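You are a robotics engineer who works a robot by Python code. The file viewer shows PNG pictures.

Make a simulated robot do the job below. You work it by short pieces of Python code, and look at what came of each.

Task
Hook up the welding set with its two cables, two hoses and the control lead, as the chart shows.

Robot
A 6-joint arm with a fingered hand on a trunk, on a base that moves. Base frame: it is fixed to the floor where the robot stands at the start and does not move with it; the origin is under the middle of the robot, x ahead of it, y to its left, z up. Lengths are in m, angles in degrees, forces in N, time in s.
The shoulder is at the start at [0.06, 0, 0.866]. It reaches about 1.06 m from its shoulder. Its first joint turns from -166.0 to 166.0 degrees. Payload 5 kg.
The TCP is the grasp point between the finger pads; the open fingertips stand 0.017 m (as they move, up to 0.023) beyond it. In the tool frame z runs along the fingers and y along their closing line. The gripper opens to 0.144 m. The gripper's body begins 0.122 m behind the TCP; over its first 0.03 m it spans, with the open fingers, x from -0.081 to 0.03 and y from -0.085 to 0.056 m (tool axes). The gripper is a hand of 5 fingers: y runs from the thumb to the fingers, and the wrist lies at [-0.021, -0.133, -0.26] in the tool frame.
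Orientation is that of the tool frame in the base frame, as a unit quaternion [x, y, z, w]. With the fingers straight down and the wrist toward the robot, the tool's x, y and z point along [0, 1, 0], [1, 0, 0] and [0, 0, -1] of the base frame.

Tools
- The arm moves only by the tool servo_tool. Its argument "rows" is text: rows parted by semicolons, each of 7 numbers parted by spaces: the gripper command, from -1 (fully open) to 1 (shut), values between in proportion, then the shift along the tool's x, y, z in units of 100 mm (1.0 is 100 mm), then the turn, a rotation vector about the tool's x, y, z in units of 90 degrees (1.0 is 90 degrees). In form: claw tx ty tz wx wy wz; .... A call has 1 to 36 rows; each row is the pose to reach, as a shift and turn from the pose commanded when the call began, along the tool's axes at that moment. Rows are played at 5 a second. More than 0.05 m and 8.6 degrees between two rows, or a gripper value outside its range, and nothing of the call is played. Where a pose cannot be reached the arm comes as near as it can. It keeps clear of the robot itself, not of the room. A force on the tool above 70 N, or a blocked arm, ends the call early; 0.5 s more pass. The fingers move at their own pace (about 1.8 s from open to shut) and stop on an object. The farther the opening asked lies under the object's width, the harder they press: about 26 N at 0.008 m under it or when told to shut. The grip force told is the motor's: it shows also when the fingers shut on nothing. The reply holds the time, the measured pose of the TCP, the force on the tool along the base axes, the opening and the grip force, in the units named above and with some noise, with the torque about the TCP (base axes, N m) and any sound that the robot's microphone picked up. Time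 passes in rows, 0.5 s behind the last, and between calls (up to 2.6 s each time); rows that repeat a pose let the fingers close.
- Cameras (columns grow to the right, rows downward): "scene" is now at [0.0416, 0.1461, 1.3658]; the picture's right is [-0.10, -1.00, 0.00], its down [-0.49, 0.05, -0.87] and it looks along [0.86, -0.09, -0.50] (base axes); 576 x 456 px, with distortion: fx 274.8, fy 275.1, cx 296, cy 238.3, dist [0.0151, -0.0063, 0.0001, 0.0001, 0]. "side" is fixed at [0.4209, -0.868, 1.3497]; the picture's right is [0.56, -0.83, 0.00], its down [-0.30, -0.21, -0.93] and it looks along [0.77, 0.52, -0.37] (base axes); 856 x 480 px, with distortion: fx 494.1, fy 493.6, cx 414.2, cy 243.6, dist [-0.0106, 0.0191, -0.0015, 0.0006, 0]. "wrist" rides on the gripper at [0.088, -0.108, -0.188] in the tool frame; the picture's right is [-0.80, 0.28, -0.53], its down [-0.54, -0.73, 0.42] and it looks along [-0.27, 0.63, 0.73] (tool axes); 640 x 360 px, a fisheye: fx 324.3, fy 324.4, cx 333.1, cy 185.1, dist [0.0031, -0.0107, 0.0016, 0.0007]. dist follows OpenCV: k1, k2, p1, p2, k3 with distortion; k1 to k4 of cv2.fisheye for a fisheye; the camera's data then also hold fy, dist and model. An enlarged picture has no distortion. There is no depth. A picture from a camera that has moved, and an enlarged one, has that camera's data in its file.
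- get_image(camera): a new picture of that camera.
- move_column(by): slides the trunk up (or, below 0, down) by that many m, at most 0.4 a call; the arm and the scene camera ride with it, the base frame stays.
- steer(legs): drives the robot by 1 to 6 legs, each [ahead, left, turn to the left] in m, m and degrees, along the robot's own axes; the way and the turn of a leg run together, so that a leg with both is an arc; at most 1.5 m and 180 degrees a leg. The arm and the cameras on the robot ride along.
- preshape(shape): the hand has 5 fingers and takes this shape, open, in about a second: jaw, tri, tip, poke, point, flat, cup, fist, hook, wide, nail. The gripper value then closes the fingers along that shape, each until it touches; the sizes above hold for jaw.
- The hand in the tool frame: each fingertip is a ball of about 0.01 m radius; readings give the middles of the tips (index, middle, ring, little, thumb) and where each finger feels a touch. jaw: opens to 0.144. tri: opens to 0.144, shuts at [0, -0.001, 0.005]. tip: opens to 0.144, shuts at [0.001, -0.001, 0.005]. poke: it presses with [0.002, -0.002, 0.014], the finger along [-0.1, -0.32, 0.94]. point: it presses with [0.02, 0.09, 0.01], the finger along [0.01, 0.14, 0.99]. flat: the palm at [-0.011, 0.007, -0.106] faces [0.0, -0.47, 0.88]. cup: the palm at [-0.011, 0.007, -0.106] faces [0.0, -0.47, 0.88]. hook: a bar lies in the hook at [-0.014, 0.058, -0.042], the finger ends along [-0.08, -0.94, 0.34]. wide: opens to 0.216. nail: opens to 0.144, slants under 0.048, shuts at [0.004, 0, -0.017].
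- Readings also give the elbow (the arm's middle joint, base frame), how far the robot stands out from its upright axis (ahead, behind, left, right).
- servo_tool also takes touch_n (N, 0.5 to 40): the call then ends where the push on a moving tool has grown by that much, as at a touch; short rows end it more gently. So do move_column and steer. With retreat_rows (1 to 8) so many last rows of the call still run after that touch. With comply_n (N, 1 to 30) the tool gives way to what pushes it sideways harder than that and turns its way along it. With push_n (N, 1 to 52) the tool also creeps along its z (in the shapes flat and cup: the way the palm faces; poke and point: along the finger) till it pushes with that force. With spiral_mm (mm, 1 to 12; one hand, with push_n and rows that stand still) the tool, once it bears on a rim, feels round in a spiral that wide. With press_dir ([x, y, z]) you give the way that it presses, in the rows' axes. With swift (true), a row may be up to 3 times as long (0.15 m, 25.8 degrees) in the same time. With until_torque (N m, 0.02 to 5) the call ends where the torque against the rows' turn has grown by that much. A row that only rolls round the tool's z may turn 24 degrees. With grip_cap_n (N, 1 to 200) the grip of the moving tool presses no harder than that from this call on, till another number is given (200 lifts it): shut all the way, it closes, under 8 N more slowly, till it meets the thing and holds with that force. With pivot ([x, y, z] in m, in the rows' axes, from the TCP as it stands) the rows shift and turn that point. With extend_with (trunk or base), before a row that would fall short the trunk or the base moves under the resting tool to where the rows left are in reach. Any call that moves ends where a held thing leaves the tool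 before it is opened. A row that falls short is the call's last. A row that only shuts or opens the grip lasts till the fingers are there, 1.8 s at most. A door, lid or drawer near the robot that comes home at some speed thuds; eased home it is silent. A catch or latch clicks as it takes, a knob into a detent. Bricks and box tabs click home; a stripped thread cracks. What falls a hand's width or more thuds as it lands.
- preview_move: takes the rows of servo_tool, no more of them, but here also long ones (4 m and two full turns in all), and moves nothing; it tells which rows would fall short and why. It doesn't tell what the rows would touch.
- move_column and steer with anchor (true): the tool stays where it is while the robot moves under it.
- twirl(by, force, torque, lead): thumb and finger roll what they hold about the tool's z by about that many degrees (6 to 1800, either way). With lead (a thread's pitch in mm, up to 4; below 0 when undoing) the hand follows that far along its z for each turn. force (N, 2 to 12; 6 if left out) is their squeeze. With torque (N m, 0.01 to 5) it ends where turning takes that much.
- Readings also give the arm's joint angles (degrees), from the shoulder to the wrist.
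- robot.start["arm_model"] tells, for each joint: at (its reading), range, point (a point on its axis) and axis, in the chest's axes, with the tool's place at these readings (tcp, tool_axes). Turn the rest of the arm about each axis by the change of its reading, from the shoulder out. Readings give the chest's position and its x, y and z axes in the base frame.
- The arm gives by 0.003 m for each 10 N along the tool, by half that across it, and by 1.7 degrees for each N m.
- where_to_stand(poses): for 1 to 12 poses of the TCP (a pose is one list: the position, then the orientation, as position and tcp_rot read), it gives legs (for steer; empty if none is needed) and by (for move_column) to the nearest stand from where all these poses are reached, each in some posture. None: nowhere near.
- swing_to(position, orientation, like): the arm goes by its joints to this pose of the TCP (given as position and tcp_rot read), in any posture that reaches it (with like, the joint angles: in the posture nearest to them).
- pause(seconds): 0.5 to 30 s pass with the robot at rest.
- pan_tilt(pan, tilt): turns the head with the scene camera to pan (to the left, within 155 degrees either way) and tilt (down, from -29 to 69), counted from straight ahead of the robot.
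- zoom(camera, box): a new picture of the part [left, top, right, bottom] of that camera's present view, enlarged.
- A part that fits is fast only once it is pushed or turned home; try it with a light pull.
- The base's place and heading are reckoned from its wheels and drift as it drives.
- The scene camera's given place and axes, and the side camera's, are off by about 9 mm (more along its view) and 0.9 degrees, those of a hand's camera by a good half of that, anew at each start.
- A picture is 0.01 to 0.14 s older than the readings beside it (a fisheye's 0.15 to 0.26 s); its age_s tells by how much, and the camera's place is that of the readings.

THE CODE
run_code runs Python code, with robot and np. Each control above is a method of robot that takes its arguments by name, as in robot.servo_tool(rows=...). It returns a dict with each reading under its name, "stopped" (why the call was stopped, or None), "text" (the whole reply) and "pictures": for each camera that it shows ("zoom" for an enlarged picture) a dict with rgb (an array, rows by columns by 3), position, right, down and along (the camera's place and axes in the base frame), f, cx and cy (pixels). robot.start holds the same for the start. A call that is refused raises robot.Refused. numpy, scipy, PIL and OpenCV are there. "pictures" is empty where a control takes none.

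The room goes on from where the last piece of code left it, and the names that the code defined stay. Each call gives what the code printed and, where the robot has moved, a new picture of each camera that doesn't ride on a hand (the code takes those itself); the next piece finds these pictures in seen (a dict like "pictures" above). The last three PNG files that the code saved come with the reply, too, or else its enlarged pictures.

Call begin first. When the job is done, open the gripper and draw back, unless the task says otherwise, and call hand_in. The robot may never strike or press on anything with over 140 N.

Request:
begin()

```text
The code runs in /workdir/runs/start0.
clock: 0.0
position: [0.5078, -0.1147, 1.0257]
tcp_rot: [0.707, 0.707, 0.0, -0.001]
wrist_force: [0.4, -0.8, -0.2]
torque: [-0.05, 0.04, 0.02]
grip_width: 0.1436
grasp_force: 0.0
shape: jaw
fingertips: [[0.0084, 0.0815, 0.0053], [-0.0163, 0.082, 0.0065], [-0.0389, 0.0827, -0.0006], [-0.0609, 0.0795, -0.0263], [0.0011, -0.0827, 0.0034]]
joint angles: [23.5, -16.7, 0.0, 102.2, -3.8, 71.5, -46.9]
elbow: [0.0022, 0.0262, 1.2141]
trunk travel left (down, up): [-0.275, 0.315]
robot x, y, heading: [0.0001, 0.0036, -0.3]
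stands out: [0.615, 0.319, 0.319, 0.319]
chest position: [0.0004, 0.0005, 0.8671]
chest axes: [[1.0, 0.0, -0.0003], [0.0, 1.0, -0.0002], [0.0003, 0.0002, 1.0]]
head pan, tilt: [-5.6, 29.7]
at 0 s; pictures: scene, side
```

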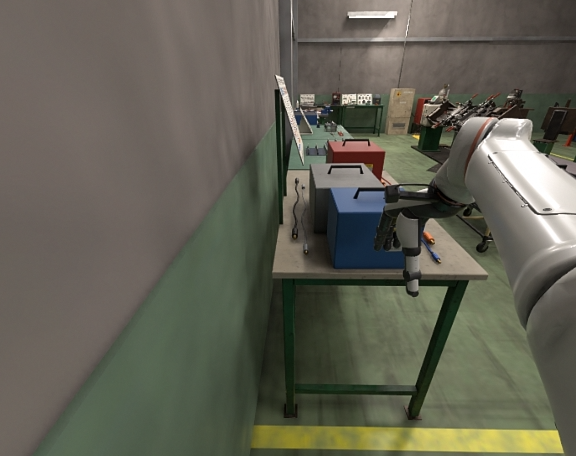

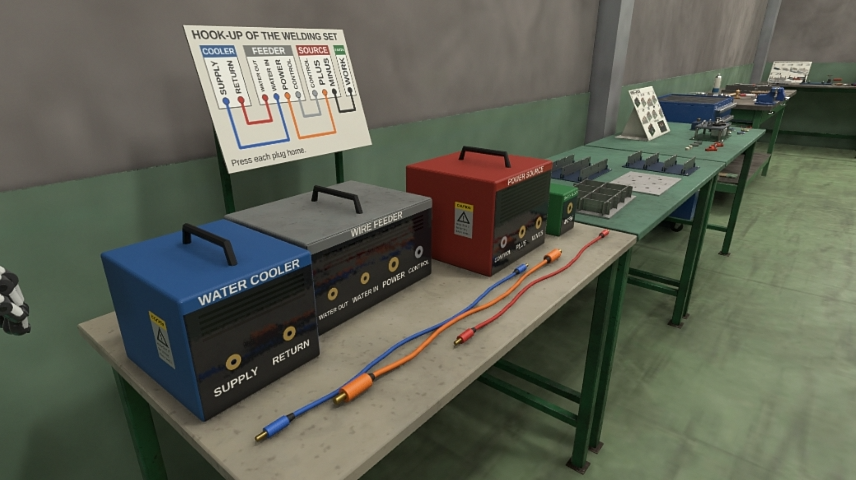

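```python
import json
print({k:(v if k not in('pictures',) else list(v.keys())) for k,v in robot.start.items()})
from PIL import Image
def save(p,name): Image.fromarray(np.asarray(p['rgb']).astype('uint8')).save(name)
r=robot.zoom(camera='side',box=[170,15,390,180]); save(r['pictures']['zoom'],'a.png')
r=robot.zoom(camera='side',box=[400,130,640,300]); save(r['pictures']['zoom'],'b.png')
r=robot.zoom(camera='scene',box=[260,130,460,290]); save(r['pictures']['zoom'],'c.png')
print({k:v for k,v in r['pictures']['zoom'].items() if k!='rgb'})
```

```text
{'stopped': None, 'text': 'clock: 0.0\nposition: [0.5078, -0.1147, 1.0257]\ntcp_rot: [0.707, 0.707, 0.0, -0.001]\nwrist_force: [0.4, -0.8, -0.2]\ntorque: [-0.05, 0.04, 0.02]\ngrip_width: 0.1436\ngrasp_force: 0.0\nshape: jaw\nfingertips: [[0.0084, 0.0815, 0.0053], [-0.0163, 0.082, 0.0065], [-0.0389, 0.0827, -0.0006], [-0.0609, 0.0795, -0.0263], [0.0011, -0.0827, 0.0034]]\njoint angles: [23.5, -16.7, 0.0, 102.2, -3.8, 71.5, -46.9]\nelbow: [0.0022, 0.0262, 1.2141]\ntrunk travel left (down, up): [-0.275, 0.315]\nrobot x, y, heading: [0.0001, 0.0036, -0.3]\nstands out: [0.615, 0.319, 0.319, 0.319]\nchest position: [0.0004, 0.0005, 0.8671]\nchest axes: [[1.0, 0.0, -0.0003], [0.0, 1.0, -0.0002], [0.0003, 0.0002, 1.0]]\nhead pan, tilt: [-5.6, 29.7]', 'clock': 0.0, 'position': [0.5078, -0.1147, 1.0257], 'tcp_rot': [0.707, 0.707, 0.0, -0.001], 'wrist_force': [0.4, -0.8, -0.2], 'torque': [-0.05, 0.04, 0.02], 'grip_width': 0.1436, 'grasp_force': 0.0, 'shape': 'jaw', 'fingertips': [[0.0084, 0.0815, 0.0053], [-0.0163, 0.082, 0.0065], [-0.0389, 0.0827, -0.0006], [-0.0609, 0.0795, -0.0263], [0.0011, -0.0827, 0.0034]], 'joint angles': [23.5, -16.7, 0.0, 102.2, -3.8, 71.5, -46.9], 'elbow': [0.0022, 0.0262, 1.2141], 'trunk travel left (down,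 up)': [-0.275, 0.315], 'robot x, y, heading': [0.0001, 0.0036, -0.3], 'stands out': [0.615, 0.319, 0.319, 0.319], 'chest position': [0.0004, 0.0005, 0.8671], 'chest axes': [[1.0, 0.0, -0.0003], [0.0, 1.0, -0.0002], [0.0003, 0.0002, 1.0]], 'head pan, tilt': [-5.6, 29.7], 'pictures': ['scene', 'wrist', 'side'], 'arm_model': {'at': [23.49, -16.66, 0.0, 102.22, -3.84, 71.47, -46.88], 'range': [[-164.0, 164.0], [-84.0, 118.0], [0.0, 0.0], [2.0, 147.0], [-164.0, 164.0], [-164.0, 164.0], [-172.0, 172.0]], 'point': [[0.0598, -0.0001, -0.1714], [0.0597, -0.0001, 0.0003], [0.0318, 0.012, 0.1019], [0.001, 0.0253, 0.3504], [0.1183, -0.0257, 0.3996], [0.3733, -0.1366, 0.4212], [0.4155, -0.1366, 0.3653]], 'axis': [[0.0003, 0.0002, -1.0], [0.3986, 0.9171, 0.0003], [0.0, 0.0, 0.0], [0.3986, 0.9171, 0.0003], [0.9144, -0.3974, 0.0776], [0.8058, 0.5919, -0.0187], [0.6021, 0.0001, -0.7984]], 'slides': [False, False, False, False, False, False, False], 'tcp': [0.5068, -0.1152, 0.1611], 'tool_axes': [[0.0001, 1.0, 0.0001], [1.0, -0.0001, 0.0003], [0.0003, 0.0001, -1.0]]}}
{'position': array([0.0416, 0.1461, 1.3658]), 'right': array([-9.800e-02, -9.952e-01,  2.000e-04]), 'down': array([-0.494 ,  0.0485, -0.8681]), 'along': array([ 0.8639, -0.0851, -0.4964]), 'f': 782.6, 'cx': 106.8, 'cy': 307.3, 'age_s': 0.049}
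at 0 s; pictures: a.png, b.png, c.png
```

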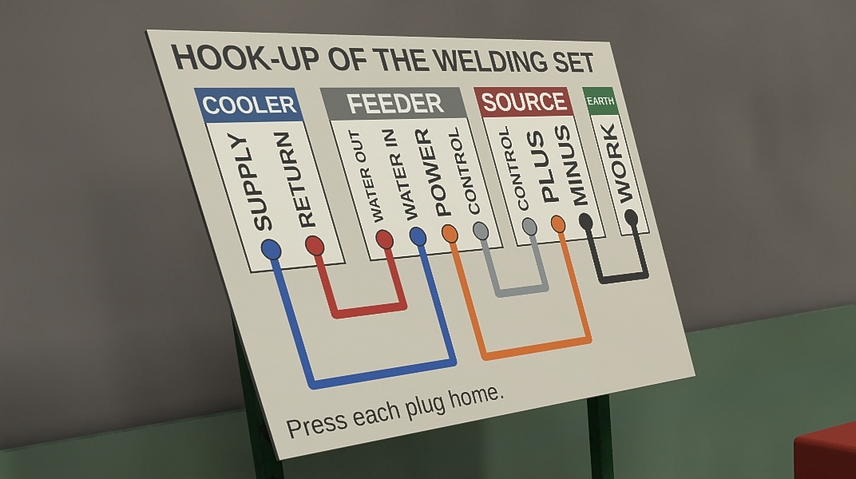

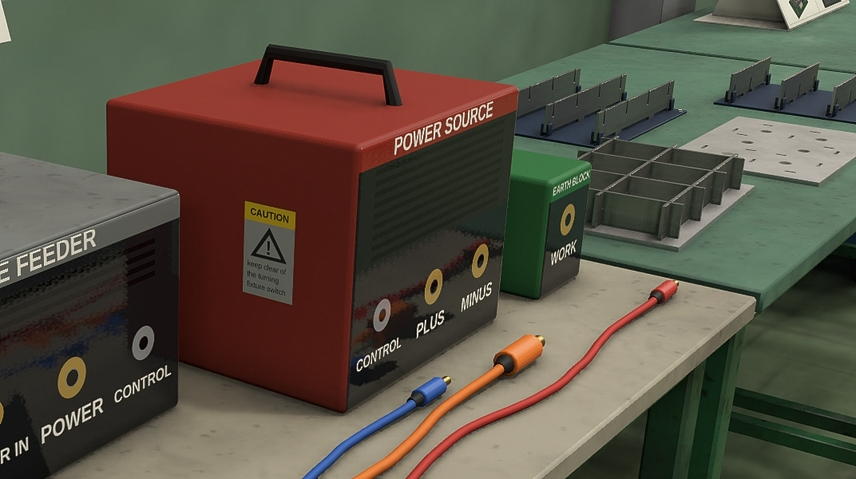

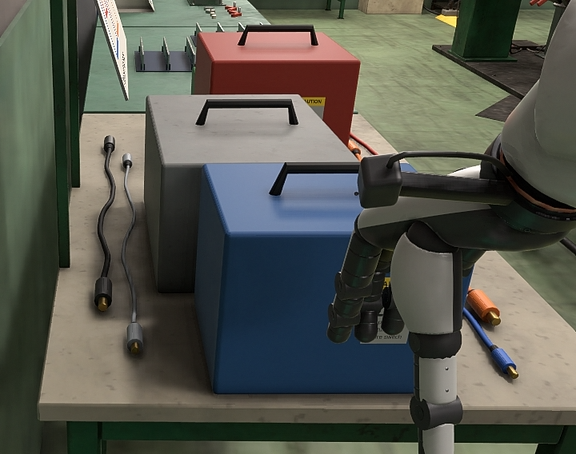

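```python
r=robot.zoom(camera='side',box=[130,270,330,430]); save(r['pictures']['zoom'],'a.png')
r=robot.zoom(camera='side',box=[300,200,460,340]); save(r['pictures']['zoom'],'b.png')
r=robot.zoom(camera='side',box=[240,350,400,450]); save(r['pictures']['zoom'],'c.png')
for k,p in robot.start['pictures'].items(): print(k,{a:b for a,b in p.items() if a!='rgb'})
```

```text
scene {'position': array([0.0416, 0.1461, 1.3658]), 'right': array([-9.800e-02, -9.952e-01,  2.000e-04]), 'down': array([-0.494 ,  0.0485, -0.8681]), 'along': array([ 0.8639, -0.0851, -0.4964]), 'f': 274.8, 'cx': 296.0, 'cy': 238.3, 'fy': 275.1, 'dist': array([ 0.0151, -0.0063,  0.0001,  0.0001,  0.    ]), 'model': 'radial', 'age_s': 0.049}
wrist {'position': array([ 0.4005, -0.0276,  1.2157]), 'right': array([ 0.2836, -0.796 ,  0.5348]), 'down': array([-0.7255, -0.5428, -0.4231]), 'along': array([ 0.627 , -0.2679, -0.7314]), 'f': 324.3, 'cx': 333.1, 'cy': 185.1, 'fy': 324.4, 'dist': array([ 0.0031, -0.0107,  0.0016,  0.0007]), 'model': 'fisheye', 'age_s': 0.247}
side {'position': array([ 0.4209, -0.868 ,  1.3497]), 'right': array([ 0.5596, -0.8287,  0.    ]), 'down': array([-0.3037, -0.2051, -0.9304]), 'along': array([ 0.7711,  0.5207, -0.3664]), 'f': 494.1, 'cx': 414.2, 'cy': 243.6, 'fy': 493.6, 'dist': array([-0.0106,  0.0191, -0.0015,  0.0006,  0.    ]), 'model': 'radial', 'age_s': 0.114}
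at 0 s; pictures: a.png, b.png, c.png
```

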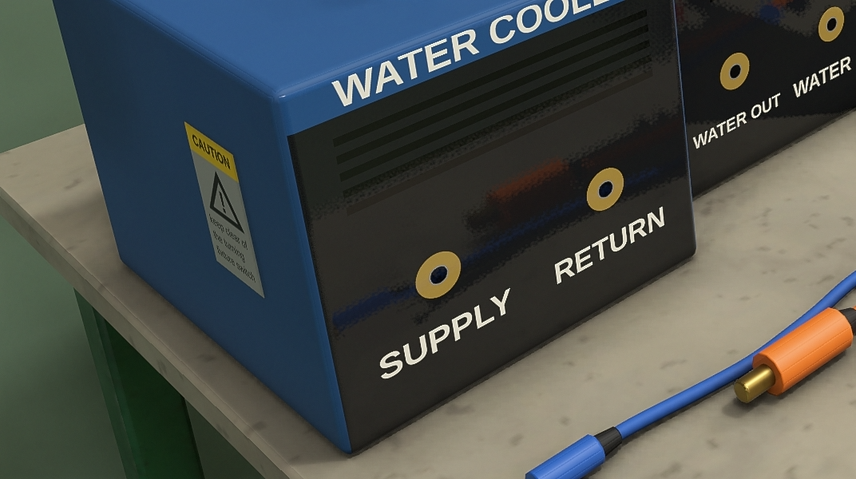

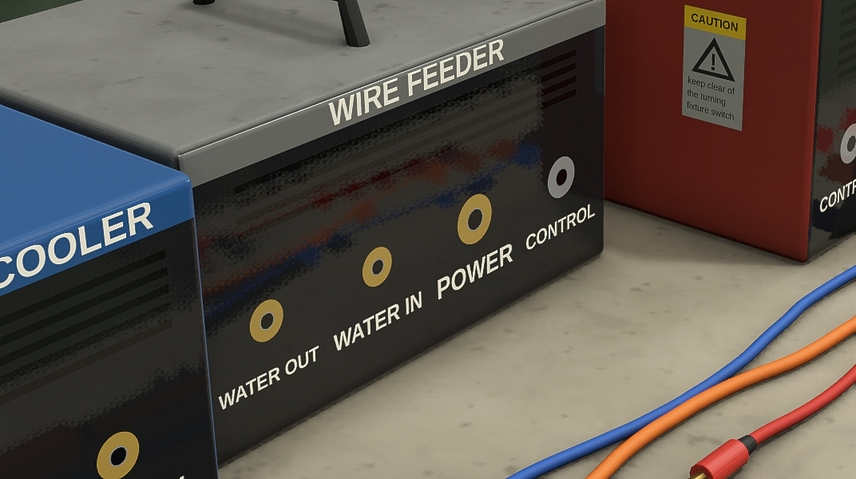

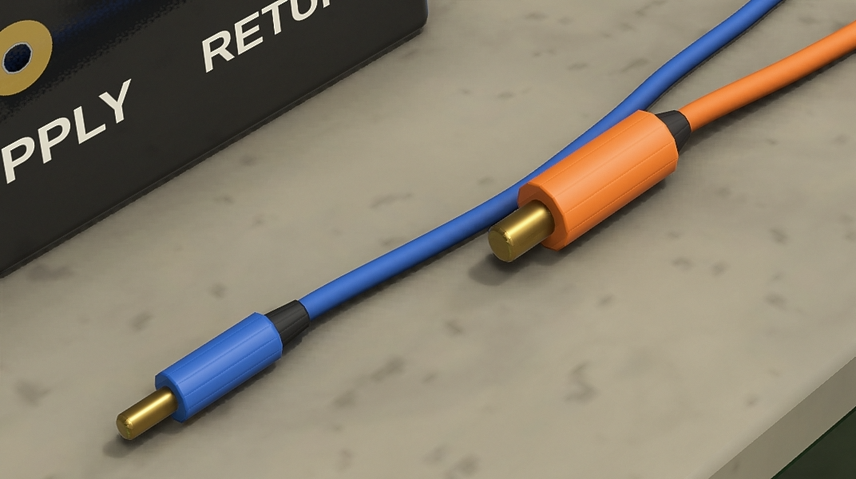

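```python
import cv2
from scipy.spatial.transform import Rotation as Rot
np.set_printoptions(precision=4,suppress=True,linewidth=150)
def camR(p): return np.array([p['right'],p['down'],p['along']],float).T
def ray(p,u,v):
    fx=p['f'];fy=p.get('fy',fx)
    K=np.array([[fx,0,p['cx']],[0,fy,p['cy']],[0,0,1.]])
    pt=np.array([[[u,v]]],float)
    if p.get('model')=='fisheye': n=cv2.fisheye.undistortPoints(pt,K,np.array(p['dist'],float))[0,0]
    elif p.get('dist') is not None: n=cv2.undistortPoints(pt,K,np.array(p['dist'],float))[0,0]
    else: n=np.array([(u-p['cx'])/fx,(v-p['cy'])/fy])
    d=camR(p)@np.array([n[0],n[1],1.]); return np.array(p['position'],float),d/np.linalg.norm(d)
def proj(p,X):
    X=np.atleast_2d(np.array(X,float)); c=(X-np.array(p['position']))@camR(p)
    fx=p['f'];fy=p.get('fy',fx)
    K=np.array([[fx,0,p['cx']],[0,fy,p['cy']],[0,0,1.]])
    if p.get('model')=='fisheye': o=cv2.fisheye.projectPoints(c[None],np.zeros(3),np.zeros(3),K,np.array(p['dist'],float))[0][0]
    else: o=cv2.projectPoints(c,np.zeros(3),np.zeros(3),K,np.array(p.get('dist',np.zeros(5)),float))[0][:,0]
    return o.squeeze()
def tri(rays):
    A=np.zeros((3,3));b=np.zeros(3)
    for o,d in rays:
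        M=np.eye(3)-np.outer(d,d);A+=M;b+=M@o
    X=np.linalg.solve(A,b)
    return X,[float(np.linalg.norm(np.cross(X-o,d))) for o,d in rays]
def onz(p,u,v,z):
    o,d=ray(p,u,v); return o+d*(z-o[2])/d[2]
def onplane(p,u,v,P,n):
    o,d=ray(p,u,v); return o+d*np.dot(np.array(P)-o,n)/np.dot(d,n)
S0=robot.start['pictures']['scene']; D0=robot.start['pictures']['side']
for n,a,b in [('nearleft',(271.5,273),(79,324)),('bluetip',(438,262),(257,438)),('orangetip',(432,242),(337,402)),('cooler back top',(337,212),(101,255)),('cooler handle',(355,197),(185,240)),('source top',(385,151),(552,160))]:
    print(n,tri([ray(S0,*a),ray(D0,*b)]))
save(robot.start['pictures']['wrist'],'a.png')
```

```text
nearleft (array([0.7507, 0.1554, 0.8406]), [0.004085875833264389, 0.004085875833264449])
bluetip (array([ 0.7405, -0.3904,  0.8503]), [0.0015078934196496648, 0.0015078934196493458])
orangetip (array([ 0.8564, -0.4333,  0.8544]), [0.0001525477813714972, 0.00015254778137154651])
cooler back top (array([ 0.745 , -0.0407,  1.0414]), [3.114405380215562e-05, 3.114405380170634e-05])
cooler handle (array([ 0.8426, -0.1201,  1.0497]), [0.0035162478867296777, 0.003516247886729878])
source top (array([ 1.5446, -0.4922,  1.0693]), [0.03950478813684974, 0.03950478813684992])
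at 0 s; pictures: a.png
```

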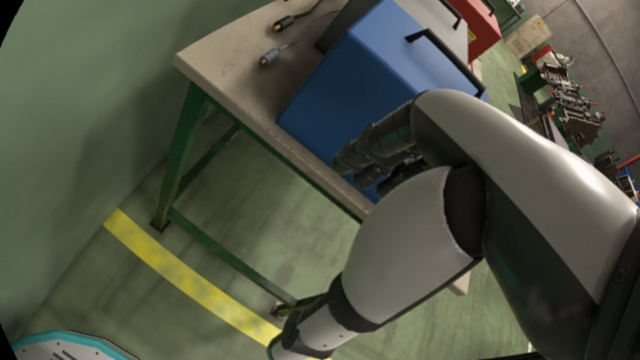

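```python
zt=0.84
for n,a in [('nl',(271.5,273)),('nr',(488,276)),('fl',(288,170)),('black near',(295,236)),('grey near',(306.5,253)),('black far',(298,179)),('grey far',(304,185))]:
    print(n,onz(S0,*a,zt))
for n,a in [('nl',(79,324)),('fr',(637,235)),('front edge',(367,465)),('cool FL',(204,421)),('cool FR',(319,354)),('cool BL',(126,355)),('feed FR',(431,274)),('feed mid',(321,334)),('src FL',(491,276)),('src FR',(543,243)),('earthFL',(559,236)),('earthFR',(573,228)),
 ('blue1',(272,430)),('blue2',(521,270)),('or1',(355,389)),('or2',(552,256)),('red1',(464,337)),('red2',(603,235))]:
    print(n,onz(D0,*a,zt))
print(robot.start['arm_model'])
```

```text
nl [0.7448 0.1545 0.84  ]
nr [ 0.6651 -0.5124  0.84  ]
fl [1.8923 0.0186 0.84  ]
black near [0.9751 0.0581 0.84  ]
grey near [0.8493 0.0293 0.84  ]
black far [ 1.6894 -0.0286  0.84  ]
grey far [ 1.5739 -0.0516  0.84  ]
nl [0.7556 0.1639 0.84  ]
fr [ 1.9171 -0.6493  0.84  ]
front edge [ 0.7979 -0.5383  0.84  ]
cool FL [ 0.7276 -0.287   0.84  ]
cool FR [ 0.9483 -0.3053  0.84  ]
cool BL [ 0.7517 -0.0216  0.84  ]
feed FR [ 1.3489 -0.2907  0.84  ]
feed mid [ 0.9994 -0.261   0.84  ]
src FL [ 1.4201 -0.4169  0.84  ]
src FR [ 1.7006 -0.4427  0.84  ]
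earthFL [ 1.781  -0.4614  0.84  ]
earthFR [ 1.8731 -0.4738  0.84  ]
blue1 [ 0.7713 -0.3844  0.84  ]
blue2 [ 1.4933 -0.4632  0.84  ]
or1 [ 0.9092 -0.4231  0.84  ]
or2 [ 1.623  -0.4963  0.84  ]
red1 [ 1.1441 -0.4939  0.84  ]
red2 [ 1.8614 -0.5662  0.84  ]
{'at': [23.49, -16.66, 0.0, 102.22, -3.84, 71.47, -46.88], 'range': [[-164.0, 164.0], [-84.0, 118.0], [0.0, 0.0], [2.0, 147.0], [-164.0, 164.0], [-164.0, 164.0], [-172.0, 172.0]], 'point': [[0.0598, -0.0001, -0.1714], [0.0597, -0.0001, 0.0003], [0.0318, 0.012, 0.1019], [0.001, 0.0253, 0.3504], [0.1183, -0.0257, 0.3996], [0.3733, -0.1366, 0.4212], [0.4155, -0.1366, 0.3653]], 'axis': [[0.0003, 0.0002, -1.0], [0.3986, 0.9171, 0.0003], [0.0, 0.0, 0.0], [0.3986, 0.9171, 0.0003], [0.9144, -0.3974, 0.0776], [0.8058, 0.5919, -0.0187], [0.6021, 0.0001, -0.7984]], 'slides': [False, False, False, False, False, False, False], 'tcp': [0.5068, -0.1152, 0.1611], 'tool_axes': [[0.0001, 1.0, 0.0001], [1.0, -0.0001, 0.0003], [0.0003, 0.0001, -1.0]]}
at 0 s; pictures: none, as the robot has not moved
```

```python
import time; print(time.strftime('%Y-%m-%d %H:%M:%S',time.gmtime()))
r=robot.zoom(camera='scene',box=[262,165,358,265]); save(r['pictures']['zoom'],'a.png')
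r=robot.pan_tilt(pan=-65,tilt=35); print(r['text']); save(r['pictures']['scene'],'b.png')
r=robot.pan_tilt(pan=60,tilt=55); save(r['pictures']['scene'],'c.png'); PL=r['pictures']['scene']
r=robot.pan_tilt(pan=-110,tilt=35)
```

```text
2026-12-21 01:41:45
clock: 1.7
position: [0.5078, -0.1148, 1.0257]
tcp_rot: [0.707, 0.707, 0.0, -0.001]
wrist_force: [-0.8, -0.6, 0.2]
torque: [0.0, 0.01, 0.02]
grip_width: 0.1436
grasp_force: 0.1
shape: jaw
fingertips: [[0.0084, 0.0815, 0.0053], [-0.0163, 0.082, 0.0065], [-0.0389, 0.0827, -0.0006], [-0.0609, 0.0795, -0.0263], [0.0011, -0.0827, 0.0034]]
joint angles: [23.5, -16.7, 0.0, 102.2, -3.8, 71.5, -46.9]
elbow: [0.0022, 0.0262, 1.2141]
trunk travel left (down, up): [-0.275, 0.315]
robot x, y, heading: [0.0001, 0.0036, -0.3]
stands out: [0.615, 0.319, 0.319, 0.319]
chest position: [0.0004, 0.0005, 0.8671]
chest axes: [[1.0, 0.0, -0.0003], [0.0, 1.0, -0.0001], [0.0003, 0.0001, 1.0]]
head pan, tilt: [-65.1, 35.0]
Traceback (most recent call last):
  File "code5", line 3, in <module>
    r=robot.pan_tilt(pan=-65,tilt=35); print(r['text']); save(r['pictures']['scene'],'b.png')
                                                              ~~~~~~~~~~~~~^^^^^^^^^
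KeyError: 'scene'
at 2 s; pictures: scene, side, a.png
```

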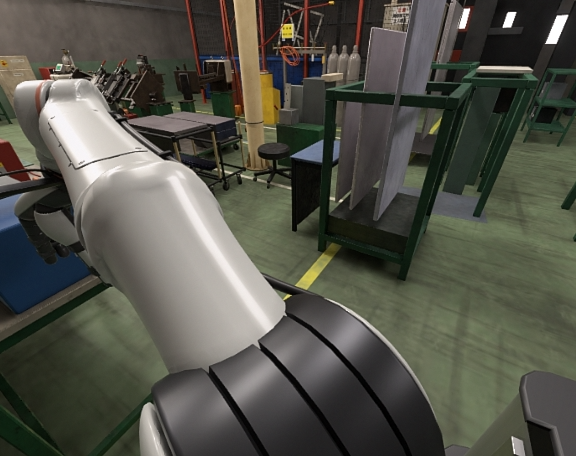

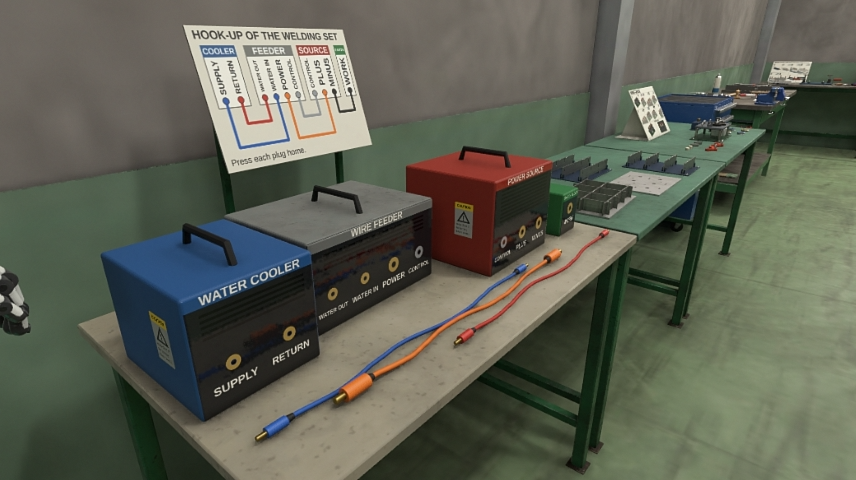

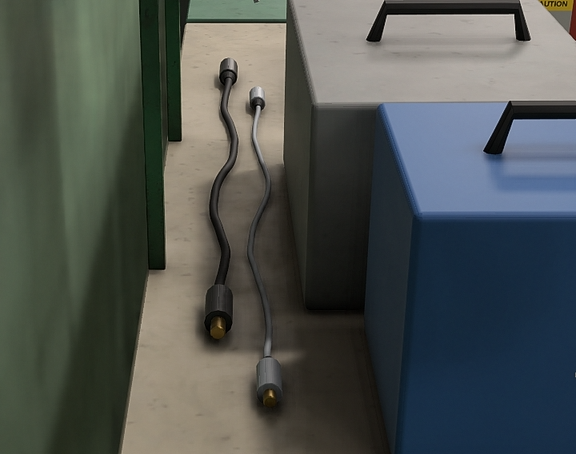

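```python
P=seen['scene']
for n,a in [('rack foot',(403,280)),('rack foot2',(322,251)),('small table',(294,231)),('cart',(217,203)),('stool',(270,187))]: print(n,onz(P,*a,0))
def img(c): return robot.get_image(camera=c)['pictures'][c]
robot.pan_tilt(pan=60,tilt=60); PL=img('scene'); save(PL,'b.png')
robot.pan_tilt(pan=-130,tilt=40); PB=img('scene'); save(PB,'c.png')
robot.pan_tilt(pan=-5,tilt=35)
```

```text
rack foot [-0.1028 -1.545   0.    ]
rack foot2 [ 0.5331 -1.6179  0.    ]
small table [ 0.863 -1.787  0.   ]
cart [ 1.8254 -1.9275  0.    ]
stool [ 1.5171 -2.5131  0.    ]
at 10 s; pictures: scene, side, b.png, c.png
```

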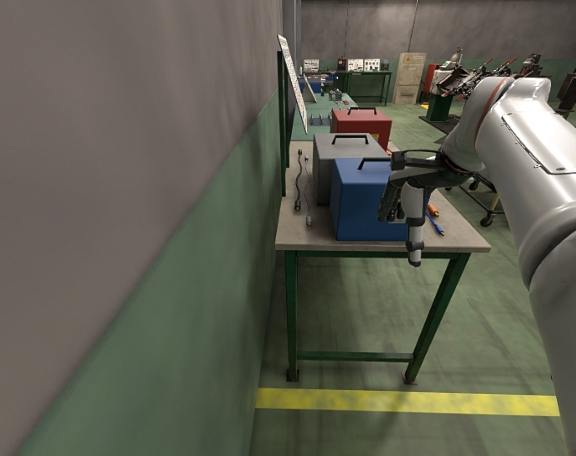

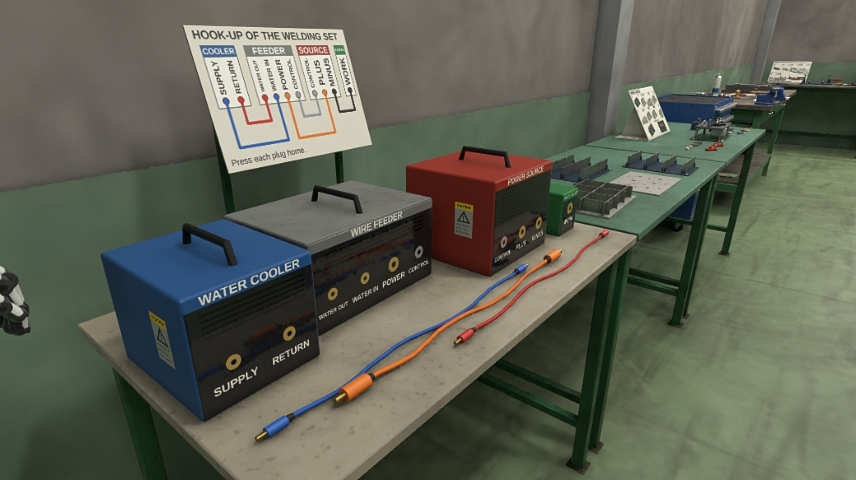

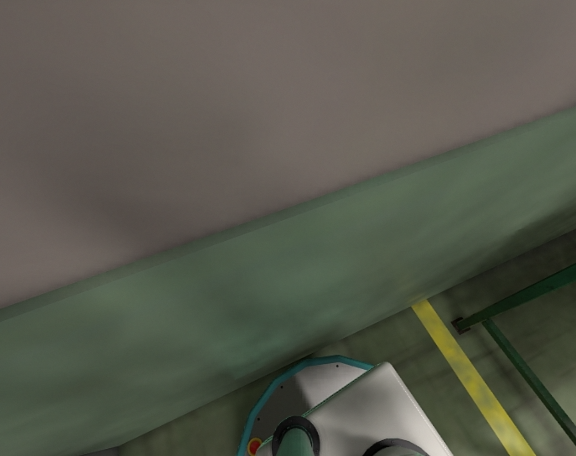

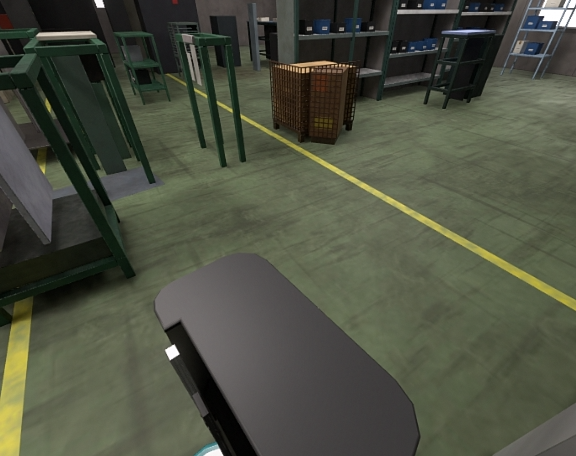

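```python
for a in [(412,306),(125,443),(576,228)]: print('wall',onz(PL,*a,0))
ST={'r':robot.start,'g':-1.0}
def upd(r):
    if 'position' in r: ST['r']=r
    return r
def pose(r=None):
    r=r or ST['r']; return np.array(r['position'],float),Rot.from_quat(r['tcp_rot'])
def brief(r,tips=False):
    ks=['position','tcp_rot','wrist_force','torque','grip_width','grasp_force','joint angles','stopped']
    print(' | '.join(f"{k}: {r.get(k)}" for k in ks))
    known=('clock','position','tcp_rot','wrist_force','torque','grip_width','grasp_force','shape','fingertips','joint angles','elbow','trunk travel','robot x','stands out','chest','head pan')
    for l in r['text'].split('\n'):
        if not l.startswith(known) or (tips and l.startswith('fingertips')): print('   ',l)
def fmt(rows): return '; '.join(' '.join(f'{x:.5f}' for x in row) for row in rows)
def grip(g,n=1,**kw):
    ST['g']=g
    return upd(robot.servo_tool(rows=fmt([[g,0,0,0,0,0,0]]*n),**kw))
def w2g(w): return 1-2*w/0.144
for sh in ['jaw','tri','tip','nail']:
    r=upd(robot.preshape(shape=sh))
    for w in [0.045,0.02]:
        r=grip(w2g(w),2); print(sh,w,r['grip_width'],r['fingertips'])
    z=robot.zoom(camera='scene',box=[350,130,480,280]);
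    globals()['Z_'+sh]=z['pictures']['zoom']['rgb']; globals()['W_'+sh]=img('wrist')['rgb']
Image.fromarray(np.hstack([Z_jaw,Z_tri,Z_tip,Z_nail])).save('a.png')
Image.fromarray(np.vstack([np.hstack([W_jaw,W_tri]),np.hstack([W_tip,W_nail])])).save('b.png')
print(r.keys())
```

```text
wall [0.6539 0.2711 0.    ]
wall [-0.6687  0.4191  0.    ]
wall [1.7502 0.1523 0.    ]
jaw 0.045 0.0457 [[0.0076, 0.0313, 0.0046], [-0.0154, 0.0326, 0.0051], [-0.0391, 0.0333, -0.0005], [-0.0609, 0.0354, -0.0173], [0.0005, -0.0332, 0.0036]]
jaw 0.02 0.0198 [[0.008, 0.016, 0.0029], [-0.015, 0.0171, 0.0045], [-0.0392, 0.0204, 0.0004], [-0.0595, 0.0231, -0.0184], [0.0005, -0.012, 0.0017]]
tri 0.045 0.0442 [[0.0127, 0.0314, 0.0057], [-0.0133, 0.0333, 0.0058], [-0.0351, -0.0098, -0.0786], [-0.0523, -0.012, -0.0885], [-0.0002, -0.0334, 0.0048]]
tri 0.02 0.0173 [[0.0117, 0.0189, 0.0057], [-0.0129, 0.0203, 0.0059], [-0.0351, -0.0098, -0.0786], [-0.0504, -0.0115, -0.0874], [0.0008, -0.0207, 0.0049]]
tip 0.045 0.0422 [[0.0012, 0.0324, 0.0059], [-0.0122, -0.006, -0.0676], [-0.0351, -0.0098, -0.0786], [-0.0518, -0.0121, -0.0879], [-0.0003, -0.0334, 0.0051]]
tip 0.02 0.0184 [[0.0007, 0.0203, 0.0063], [-0.0122, -0.006, -0.0676], [-0.0352, -0.0099, -0.0773], [-0.0518, -0.0121, -0.0879], [-0.0003, -0.0212, 0.0046]]
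nail 0.045 0.0436 [[0.0015, 0.0329, -0.0162], [-0.0122, -0.006, -0.0676], [-0.0352, -0.0099, -0.0773], [-0.0518, -0.0121, -0.0879], [0.002, -0.0337, -0.0181]]
nail 0.02 0.02 [[0.0041, 0.0207, -0.0165], [-0.0131, -0.0048, -0.0668], [-0.0344, -0.0099, -0.0788], [-0.0518, -0.0121, -0.0879], [0.003, -0.0212, -0.0188]]
dict_keys(['stopped', 'text', 'clock', 'position', 'tcp_rot', 'wrist_force', 'mean force', 'torque', 'grip_width', 'grasp_force', 'shape', 'fingertips', 'joint angles', 'elbow', "joints allow a turn about the tool's z of", 'trunk travel left (down, up)', 'robot x, y, heading', 'stands out', 'chest position', 'chest axes', 'head pan, tilt', 'pictures'])
at 30 s; pictures: scene, side, b.png
```

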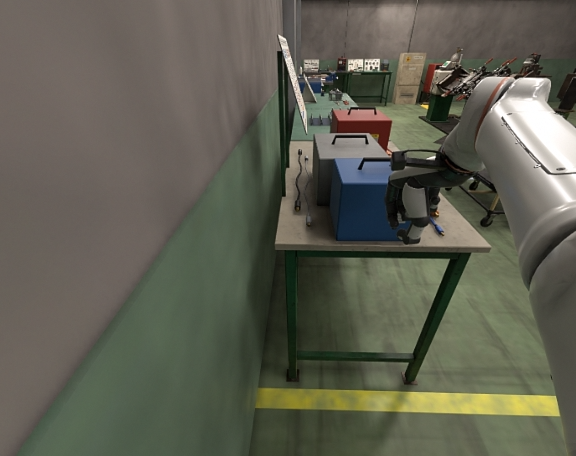

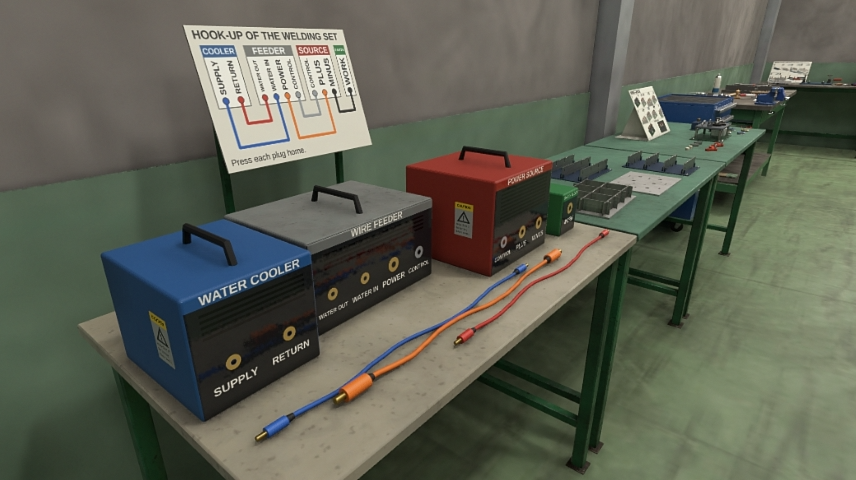

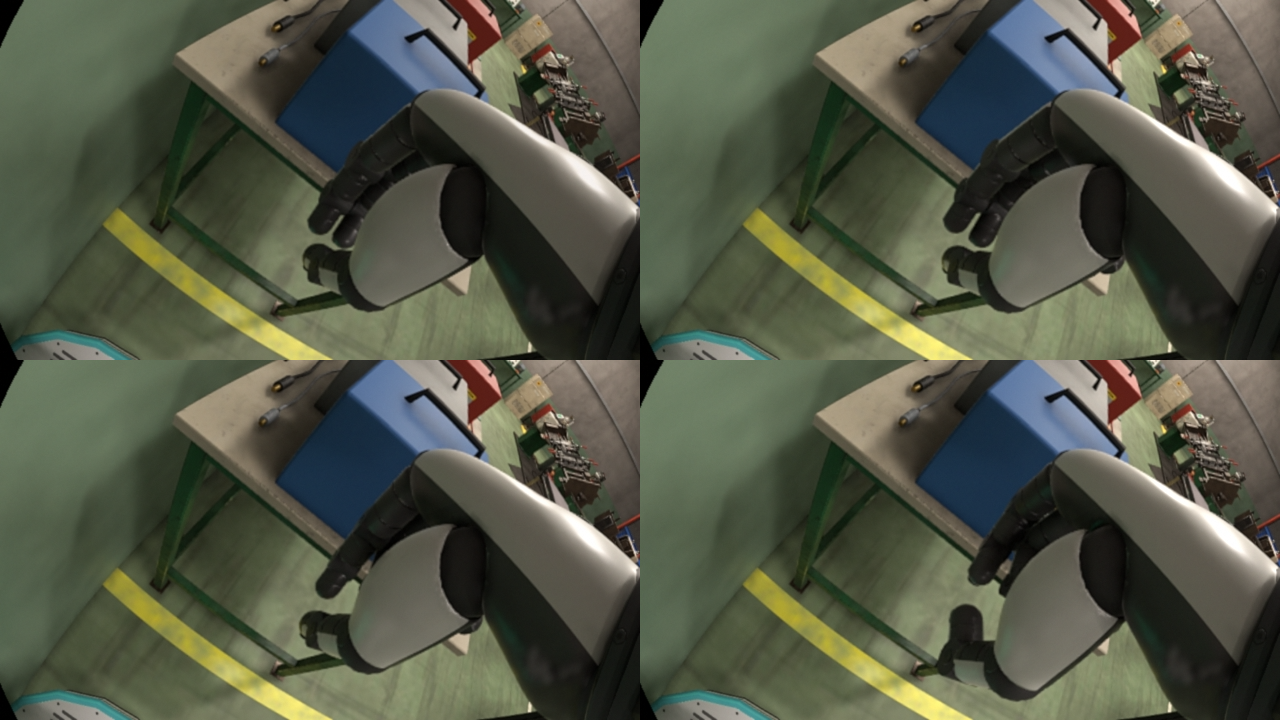

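View /workdir/runs/start0/a.png

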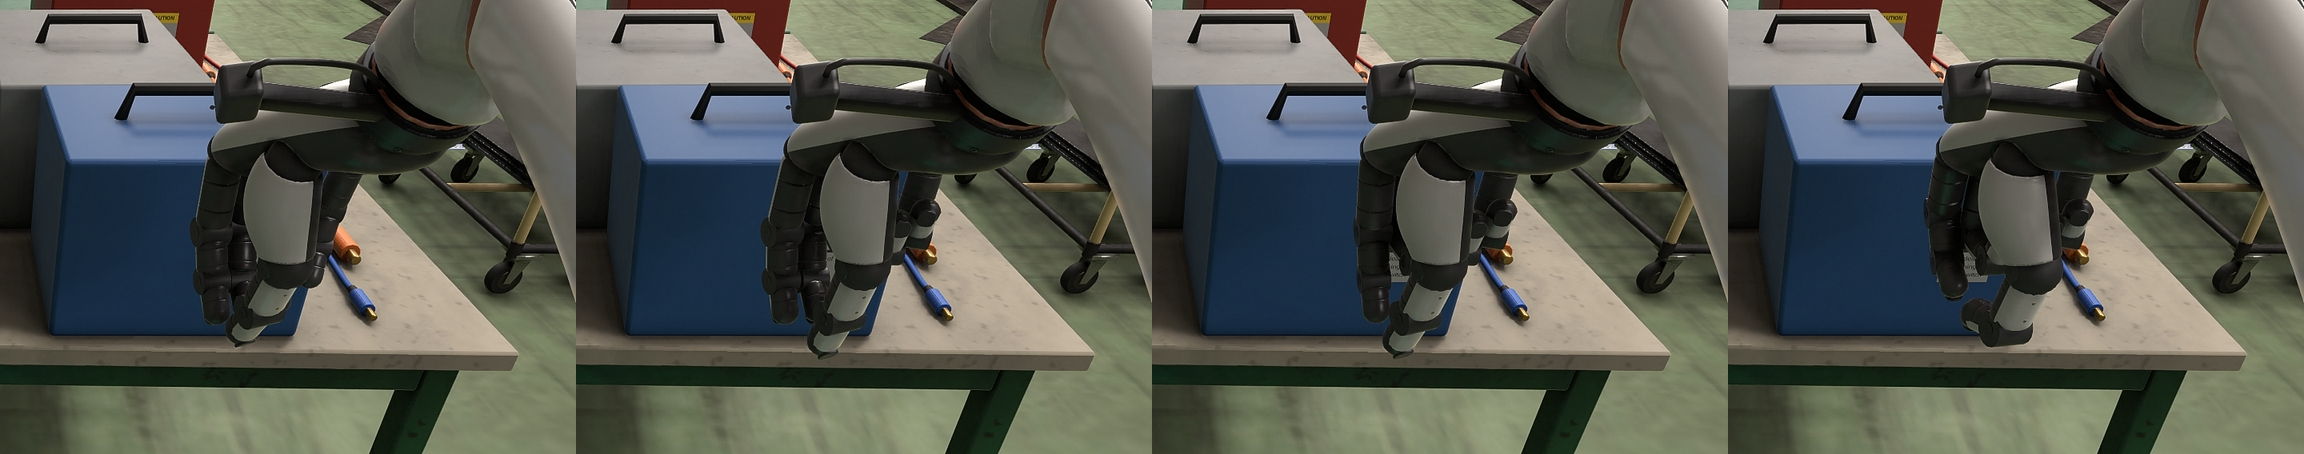

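```python
AM=robot.start['arm_model']
JI=[0,1,3,4,5,6]
AX=np.array(AM['axis'],float);PT=np.array(AM['point'],float);Q0=np.array(AM['at'],float);RNG=np.array(AM['range'],float)
def fk(q,full=False):
    R=np.eye(3);t=np.zeros(3);pts=[]
    for i in JI:
        pts.append(R@PT[i]+t)
        a=AX[i]/np.linalg.norm(AX[i]);Ri=Rot.from_rotvec(a*np.radians(q[i]-Q0[i])).as_matrix()
        t=t+R@(PT[i]-Ri@PT[i]);R=R@Ri
    p=R@np.array(AM['tcp'])+t;Rt=R@np.array(AM['tool_axes']).T
    return (p,Rt,np.array(pts)) if full else (p,Rt)
from scipy.optimize import least_squares
def chest(r=None):
    r=r or ST['r']; return np.array(r['chest position'],float),np.array(r['chest axes'],float).T
def ik(p,R,q0=None,ch=None):
    c,C=ch or chest(); pl=C.T@(np.array(p)-c);Rl=C.T@R.as_matrix()
    q0=np.array(ST['r']['joint angles'] if q0 is None else q0,float)
    def f(x):
        q=q0.copy();q[JI]=x;a,b=fk(q)
        return np.r_[a-pl,0.3*Rot.from_matrix(b@Rl.T).as_rotvec()]
    s=least_squares(f,np.clip(q0[JI],RNG[JI,0]+.01,RNG[JI,1]-.01),bounds=(RNG[JI,0],RNG[JI,1]),x_scale=50)
    q=q0.copy();q[JI]=s.x;return q,float(np.linalg.norm(s.fun))
def rows_to(path,g=None,step=0.035,astep=6.5,start=None):
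    p0,R0=start or pose(); g=ST['g'] if g is None else g
    rows=[];pa,Ra=p0,R0
    for pb,Rb in path:
        pb=np.array(pb,float); Rb=Ra if Rb is None else Rb
        dv=(Ra.inv()*Rb).as_rotvec()
        n=max(1,int(np.ceil(max(np.linalg.norm(pb-pa)/step,np.degrees(np.linalg.norm(dv))/astep))))
        for k in range(1,n+1):
            p=pa+(pb-pa)*k/n;R=Ra*Rot.from_rotvec(dv*k/n)
            rows.append((p,R))
        pa,Ra=pb,Rb
    return rows
def rel(rows,p0,R0,g): return [[g,*(R0.inv().apply(p-p0)*10),*((R0.inv()*R).as_rotvec()/(np.pi/2))] for p,R in rows]
ST['cmd']=None
def cmdpose():
    return ST['cmd'] if ST['cmd'] is not None else pose()
def go(path,g=None,step=0.035,astep=6.5,hold=0,quiet=False,**kw):
    if isinstance(path,tuple): path=[path]
    if g is not None: ST['g']=g
    p0,R0=cmdpose()
    rows=rows_to(path,step=step,astep=astep,start=(p0,R0)); rows+= [rows[-1]]*hold
    while rows:
        # keep each call under 170 deg
        n=0
        while n<min(36,len(rows)) and np.degrees((R0.inv()*rows[n][1]).magnitude())<170: n+=1
        ch,rows=rows[:n],rows[n:]
        r=upd(robot.servo_tool(rows=fmt(rel(ch,p0,R0,ST['g'])),**kw))
        pm,Rm=pose(r)
        if r['stopped'] or np.linalg.norm(pm-ch[-1][0])>0.012 or any(k in kw for k in('push_n','comply_n')):
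            ST['cmd']=None
            if not r['stopped'] and not any(k in kw for k in('push_n','comply_n')): print('OFF TARGET',pm-ch[-1][0])
            break
        p0,R0=ch[-1]; ST['cmd']=(p0,R0)
    if not quiet: brief(r)
    return r
def drive(legs,**kw):
    r=upd(robot.steer(legs=legs,**kw));ST['cmd']=None;print(r['robot x, y, heading'],r['stopped']);return r
def column(by,**kw):
    r=upd(robot.move_column(by=by,**kw));ST['cmd']=None;print(r['chest position'],r['stopped']);return r
r=upd(robot.preshape(shape='tri')); grip(w2g(0.05))
column(0.2)
drive([[0,-0.95,0]])
upd(robot.pan_tilt(pan=10,tilt=35))
```

```text
[0.0016, 0.0007, 1.0659] None
[0.0068, -0.9861, 2.0] None
at 42 s; pictures: scene, side
```

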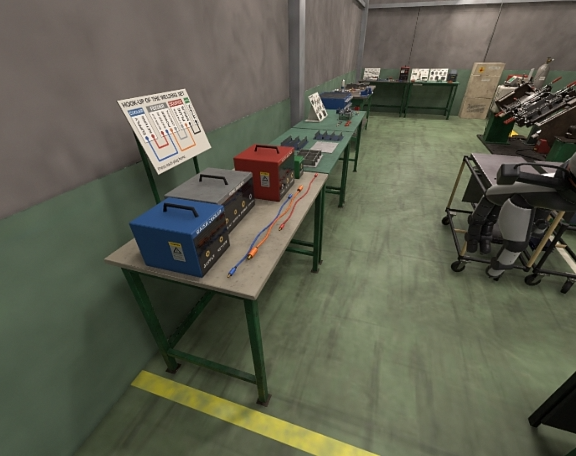

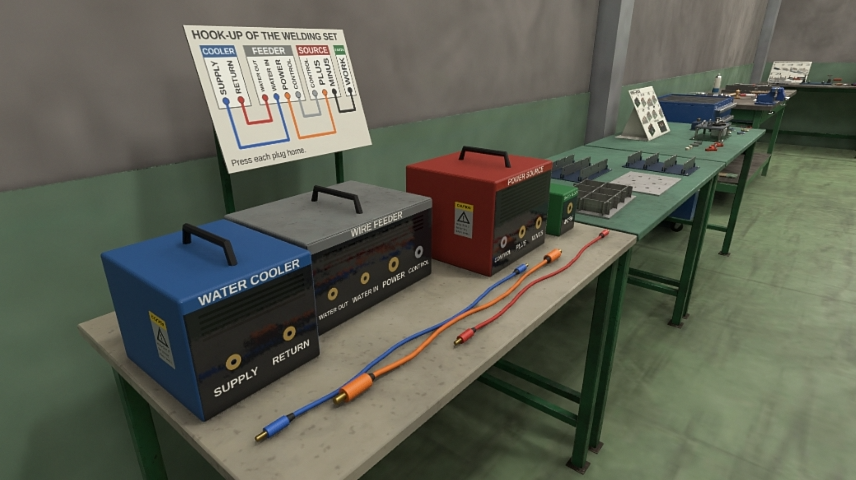

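```python
def drive_to(x,y,h,**kw):
    X,Y,H=ST['r']['robot x, y, heading']; c,s=np.cos(np.radians(H)),np.sin(np.radians(H))
    dx,dy=x-X,y-Y; legs=[]
    if np.hypot(dx,dy)>0.004: legs.append([round(c*dx+s*dy,4),round(-s*dx+c*dy,4),0])
    dh=(h-H+180)%360-180
    if abs(dh)>0.5: legs.append([0,0,round(dh,2)])
    return drive(legs,**kw)
drive_to(0.90,-1.0,83.5)
upd(robot.pan_tilt(pan=0,tilt=42)); brief(ST['r'])
save(img('wrist'),'a.png')
```

```text
[0.9433, -1.007, 80.2] None
position: [1.1414, -0.5263, 1.2252] | tcp_rot: [0.085, 0.996, 0.0, 0.0] | wrist_force: [-0.1, 0.7, -0.3] | torque: [0.0, 0.02, -0.01] | grip_width: 0.0502 | grasp_force: 0.0 | joint angles: [23.5, -16.7, 0.0, 102.1, -3.9, 71.6, -46.9] | stopped: None
at 51 s; pictures: scene, side, a.png
```

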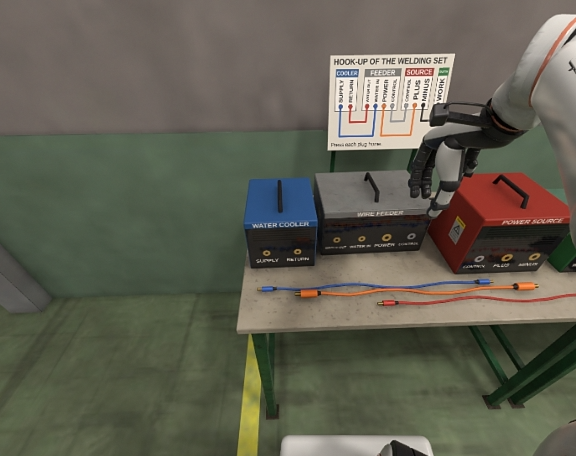

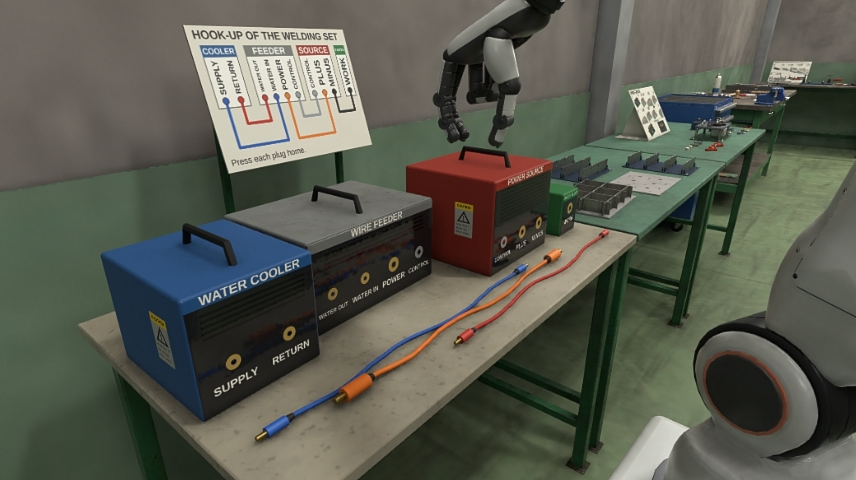

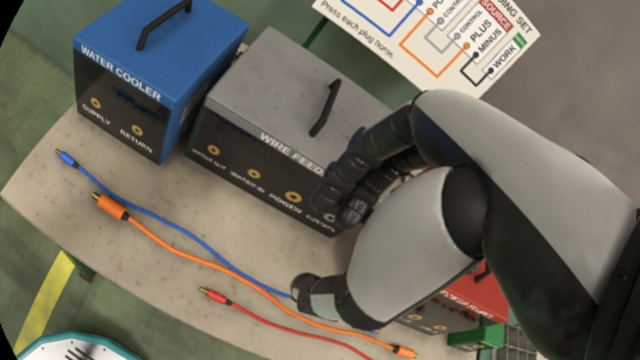

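```python
P=seen['scene']; D=seen['side']
SN=['SUP','RET','WOUT','WIN','POW','CF','CS','PLUS','MINUS','WORK']
sidepx=dict(zip(SN,[(234,361.5),(289.5,333),(333,293.5),(365,278),(393.5,264),(419,252),(503.5,243),(522,232),(538,222.5),(570,208)]))
scpx=dict(zip(SN,[(267,253),(297.5,252),(337,240),(361.5,238.5),(387,237),(411.5,236),(479.5,258.5),(508,257),(536,256)]))
SK={}
for n in scpx:
    X,e=tri([ray(P,*scpx[n]),ray(D,*sidepx[n])]); SK[n]=X; print(n,X,e)
SIZE={'scene':(576,456),'side':(856,480),'wrist':(640,360)}
def zoomat(cam,uv,k=6):
    W,H=SIZE[cam]; w,h=W/k,H/k
    l=float(np.clip(uv[0]-w/2,0,W-w));t=float(np.clip(uv[1]-h/2,0,H-h))
    return robot.zoom(camera=cam,box=[round(l),round(t),round(l+w),round(t+h)])['pictures']['zoom']
def tile(ims,cols,name,sz=None):
    ims=[np.asarray(i).astype('uint8') for i in ims]
    if sz: ims=[cv2.resize(i,sz,interpolation=cv2.INTER_AREA) for i in ims]
    h=max(i.shape[0] for i in ims);w=max(i.shape[1] for i in ims);rws=(len(ims)+cols-1)//cols
    o=np.zeros((rws*h,cols*w,3),'uint8')
    for k,i in enumerate(ims): o[(k//cols)*h:(k//cols)*h+i.shape[0],(k%cols)*w:(k%cols)*w+i.shape[1]]=i
    Image.fromarray(o).save(name)
z1=zoomat('side',sidepx['WIN']);z2=zoomat('scene',scpx['WIN']);z3=zoomat('wrist',(254,173));z4=zoomat('scene',(285,290))
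tile([z['rgb'] for z in(z1,z2,z3,z4)],2,'a.png')
for z in(z1,z2,z3): print({k:v for k,v in z.items() if k!='rgb'},z['rgb'].shape)
for i in range(4):
    r=robot.get_image(camera='wrist');w=r['pictures']['wrist']
    print(w['position'],w['along'],r.get('position'),r.get('tcp_rot'))
```

```text
SUP [ 0.8079 -0.2706  0.8844] [0.008898087472749703, 0.008898087472749625]
RET [ 0.9104 -0.2875  0.8895] [0.009788416883128686, 0.009788416883128625]
WOUT [ 1.059  -0.2524  0.8912] [0.010972535276270762, 0.010972535276270609]
WIN [ 1.1461 -0.2628  0.8939] [0.010750323988442369, 0.010750323988442596]
POW [ 1.239  -0.2698  0.8936] [0.011299804078609482, 0.011299804078609576]
CF [ 1.3264 -0.281   0.8953] [0.011657738894977857, 0.01165773889497788]
CS [ 1.489  -0.4243  0.8974] [0.011558709905590913, 0.01155870990559067]
PLUS [ 1.582  -0.4348  0.8999] [0.012415808512204645, 0.012415808512204458]
MINUS [ 1.6747 -0.4446  0.9005] [0.014257369567346362, 0.01425736956734611]
{'position': array([ 0.421 , -0.868 ,  1.3497]), 'right': array([ 0.5596, -0.8287,  0.    ]), 'down': array([-0.3037, -0.2051, -0.9304]), 'along': array([ 0.7711,  0.5207, -0.3664]), 'f': 2949.2, 'cx': 722.1, 'cy': 33.4, 'age_s': 0.087} (479, 856, 3)
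{'position': array([ 0.7935, -0.9467,  1.5441]), 'right': array([ 0.9851, -0.1722,  0.0002]), 'down': array([-0.1152, -0.66  , -0.7424]), 'along': array([ 0.1279,  0.7313, -0.67  ]), 'f': 1644.2, 'cx': -106.2, 'cy': 228.9, 'age_s': 0.055} (454, 576, 3)
{'position': array([ 1.0377, -0.6185,  1.4147]), 'right': array([0.8327, 0.1429, 0.535 ]), 'down': array([ 0.4099, -0.8087, -0.4221]), 'along': array([ 0.3724,  0.5707, -0.7319]), 'f': 1813.3, 'cx': 786.4, 'cy': 392.0, 'age_s': 0.254} (640, 640, 3)
[ 1.0377 -0.6185  1.4147] [ 0.3724  0.5707 -0.7319] None None
[ 1.0377 -0.6185  1.4147] [ 0.3724  0.5707 -0.7319] None None
[ 1.0377 -0.6185  1.4147] [ 0.3724  0.5707 -0.7319] None None
[ 1.0377 -0.6185  1.4147] [ 0.3724  0.5707 -0.7319] None None
at 51 s; pictures: a.png
```

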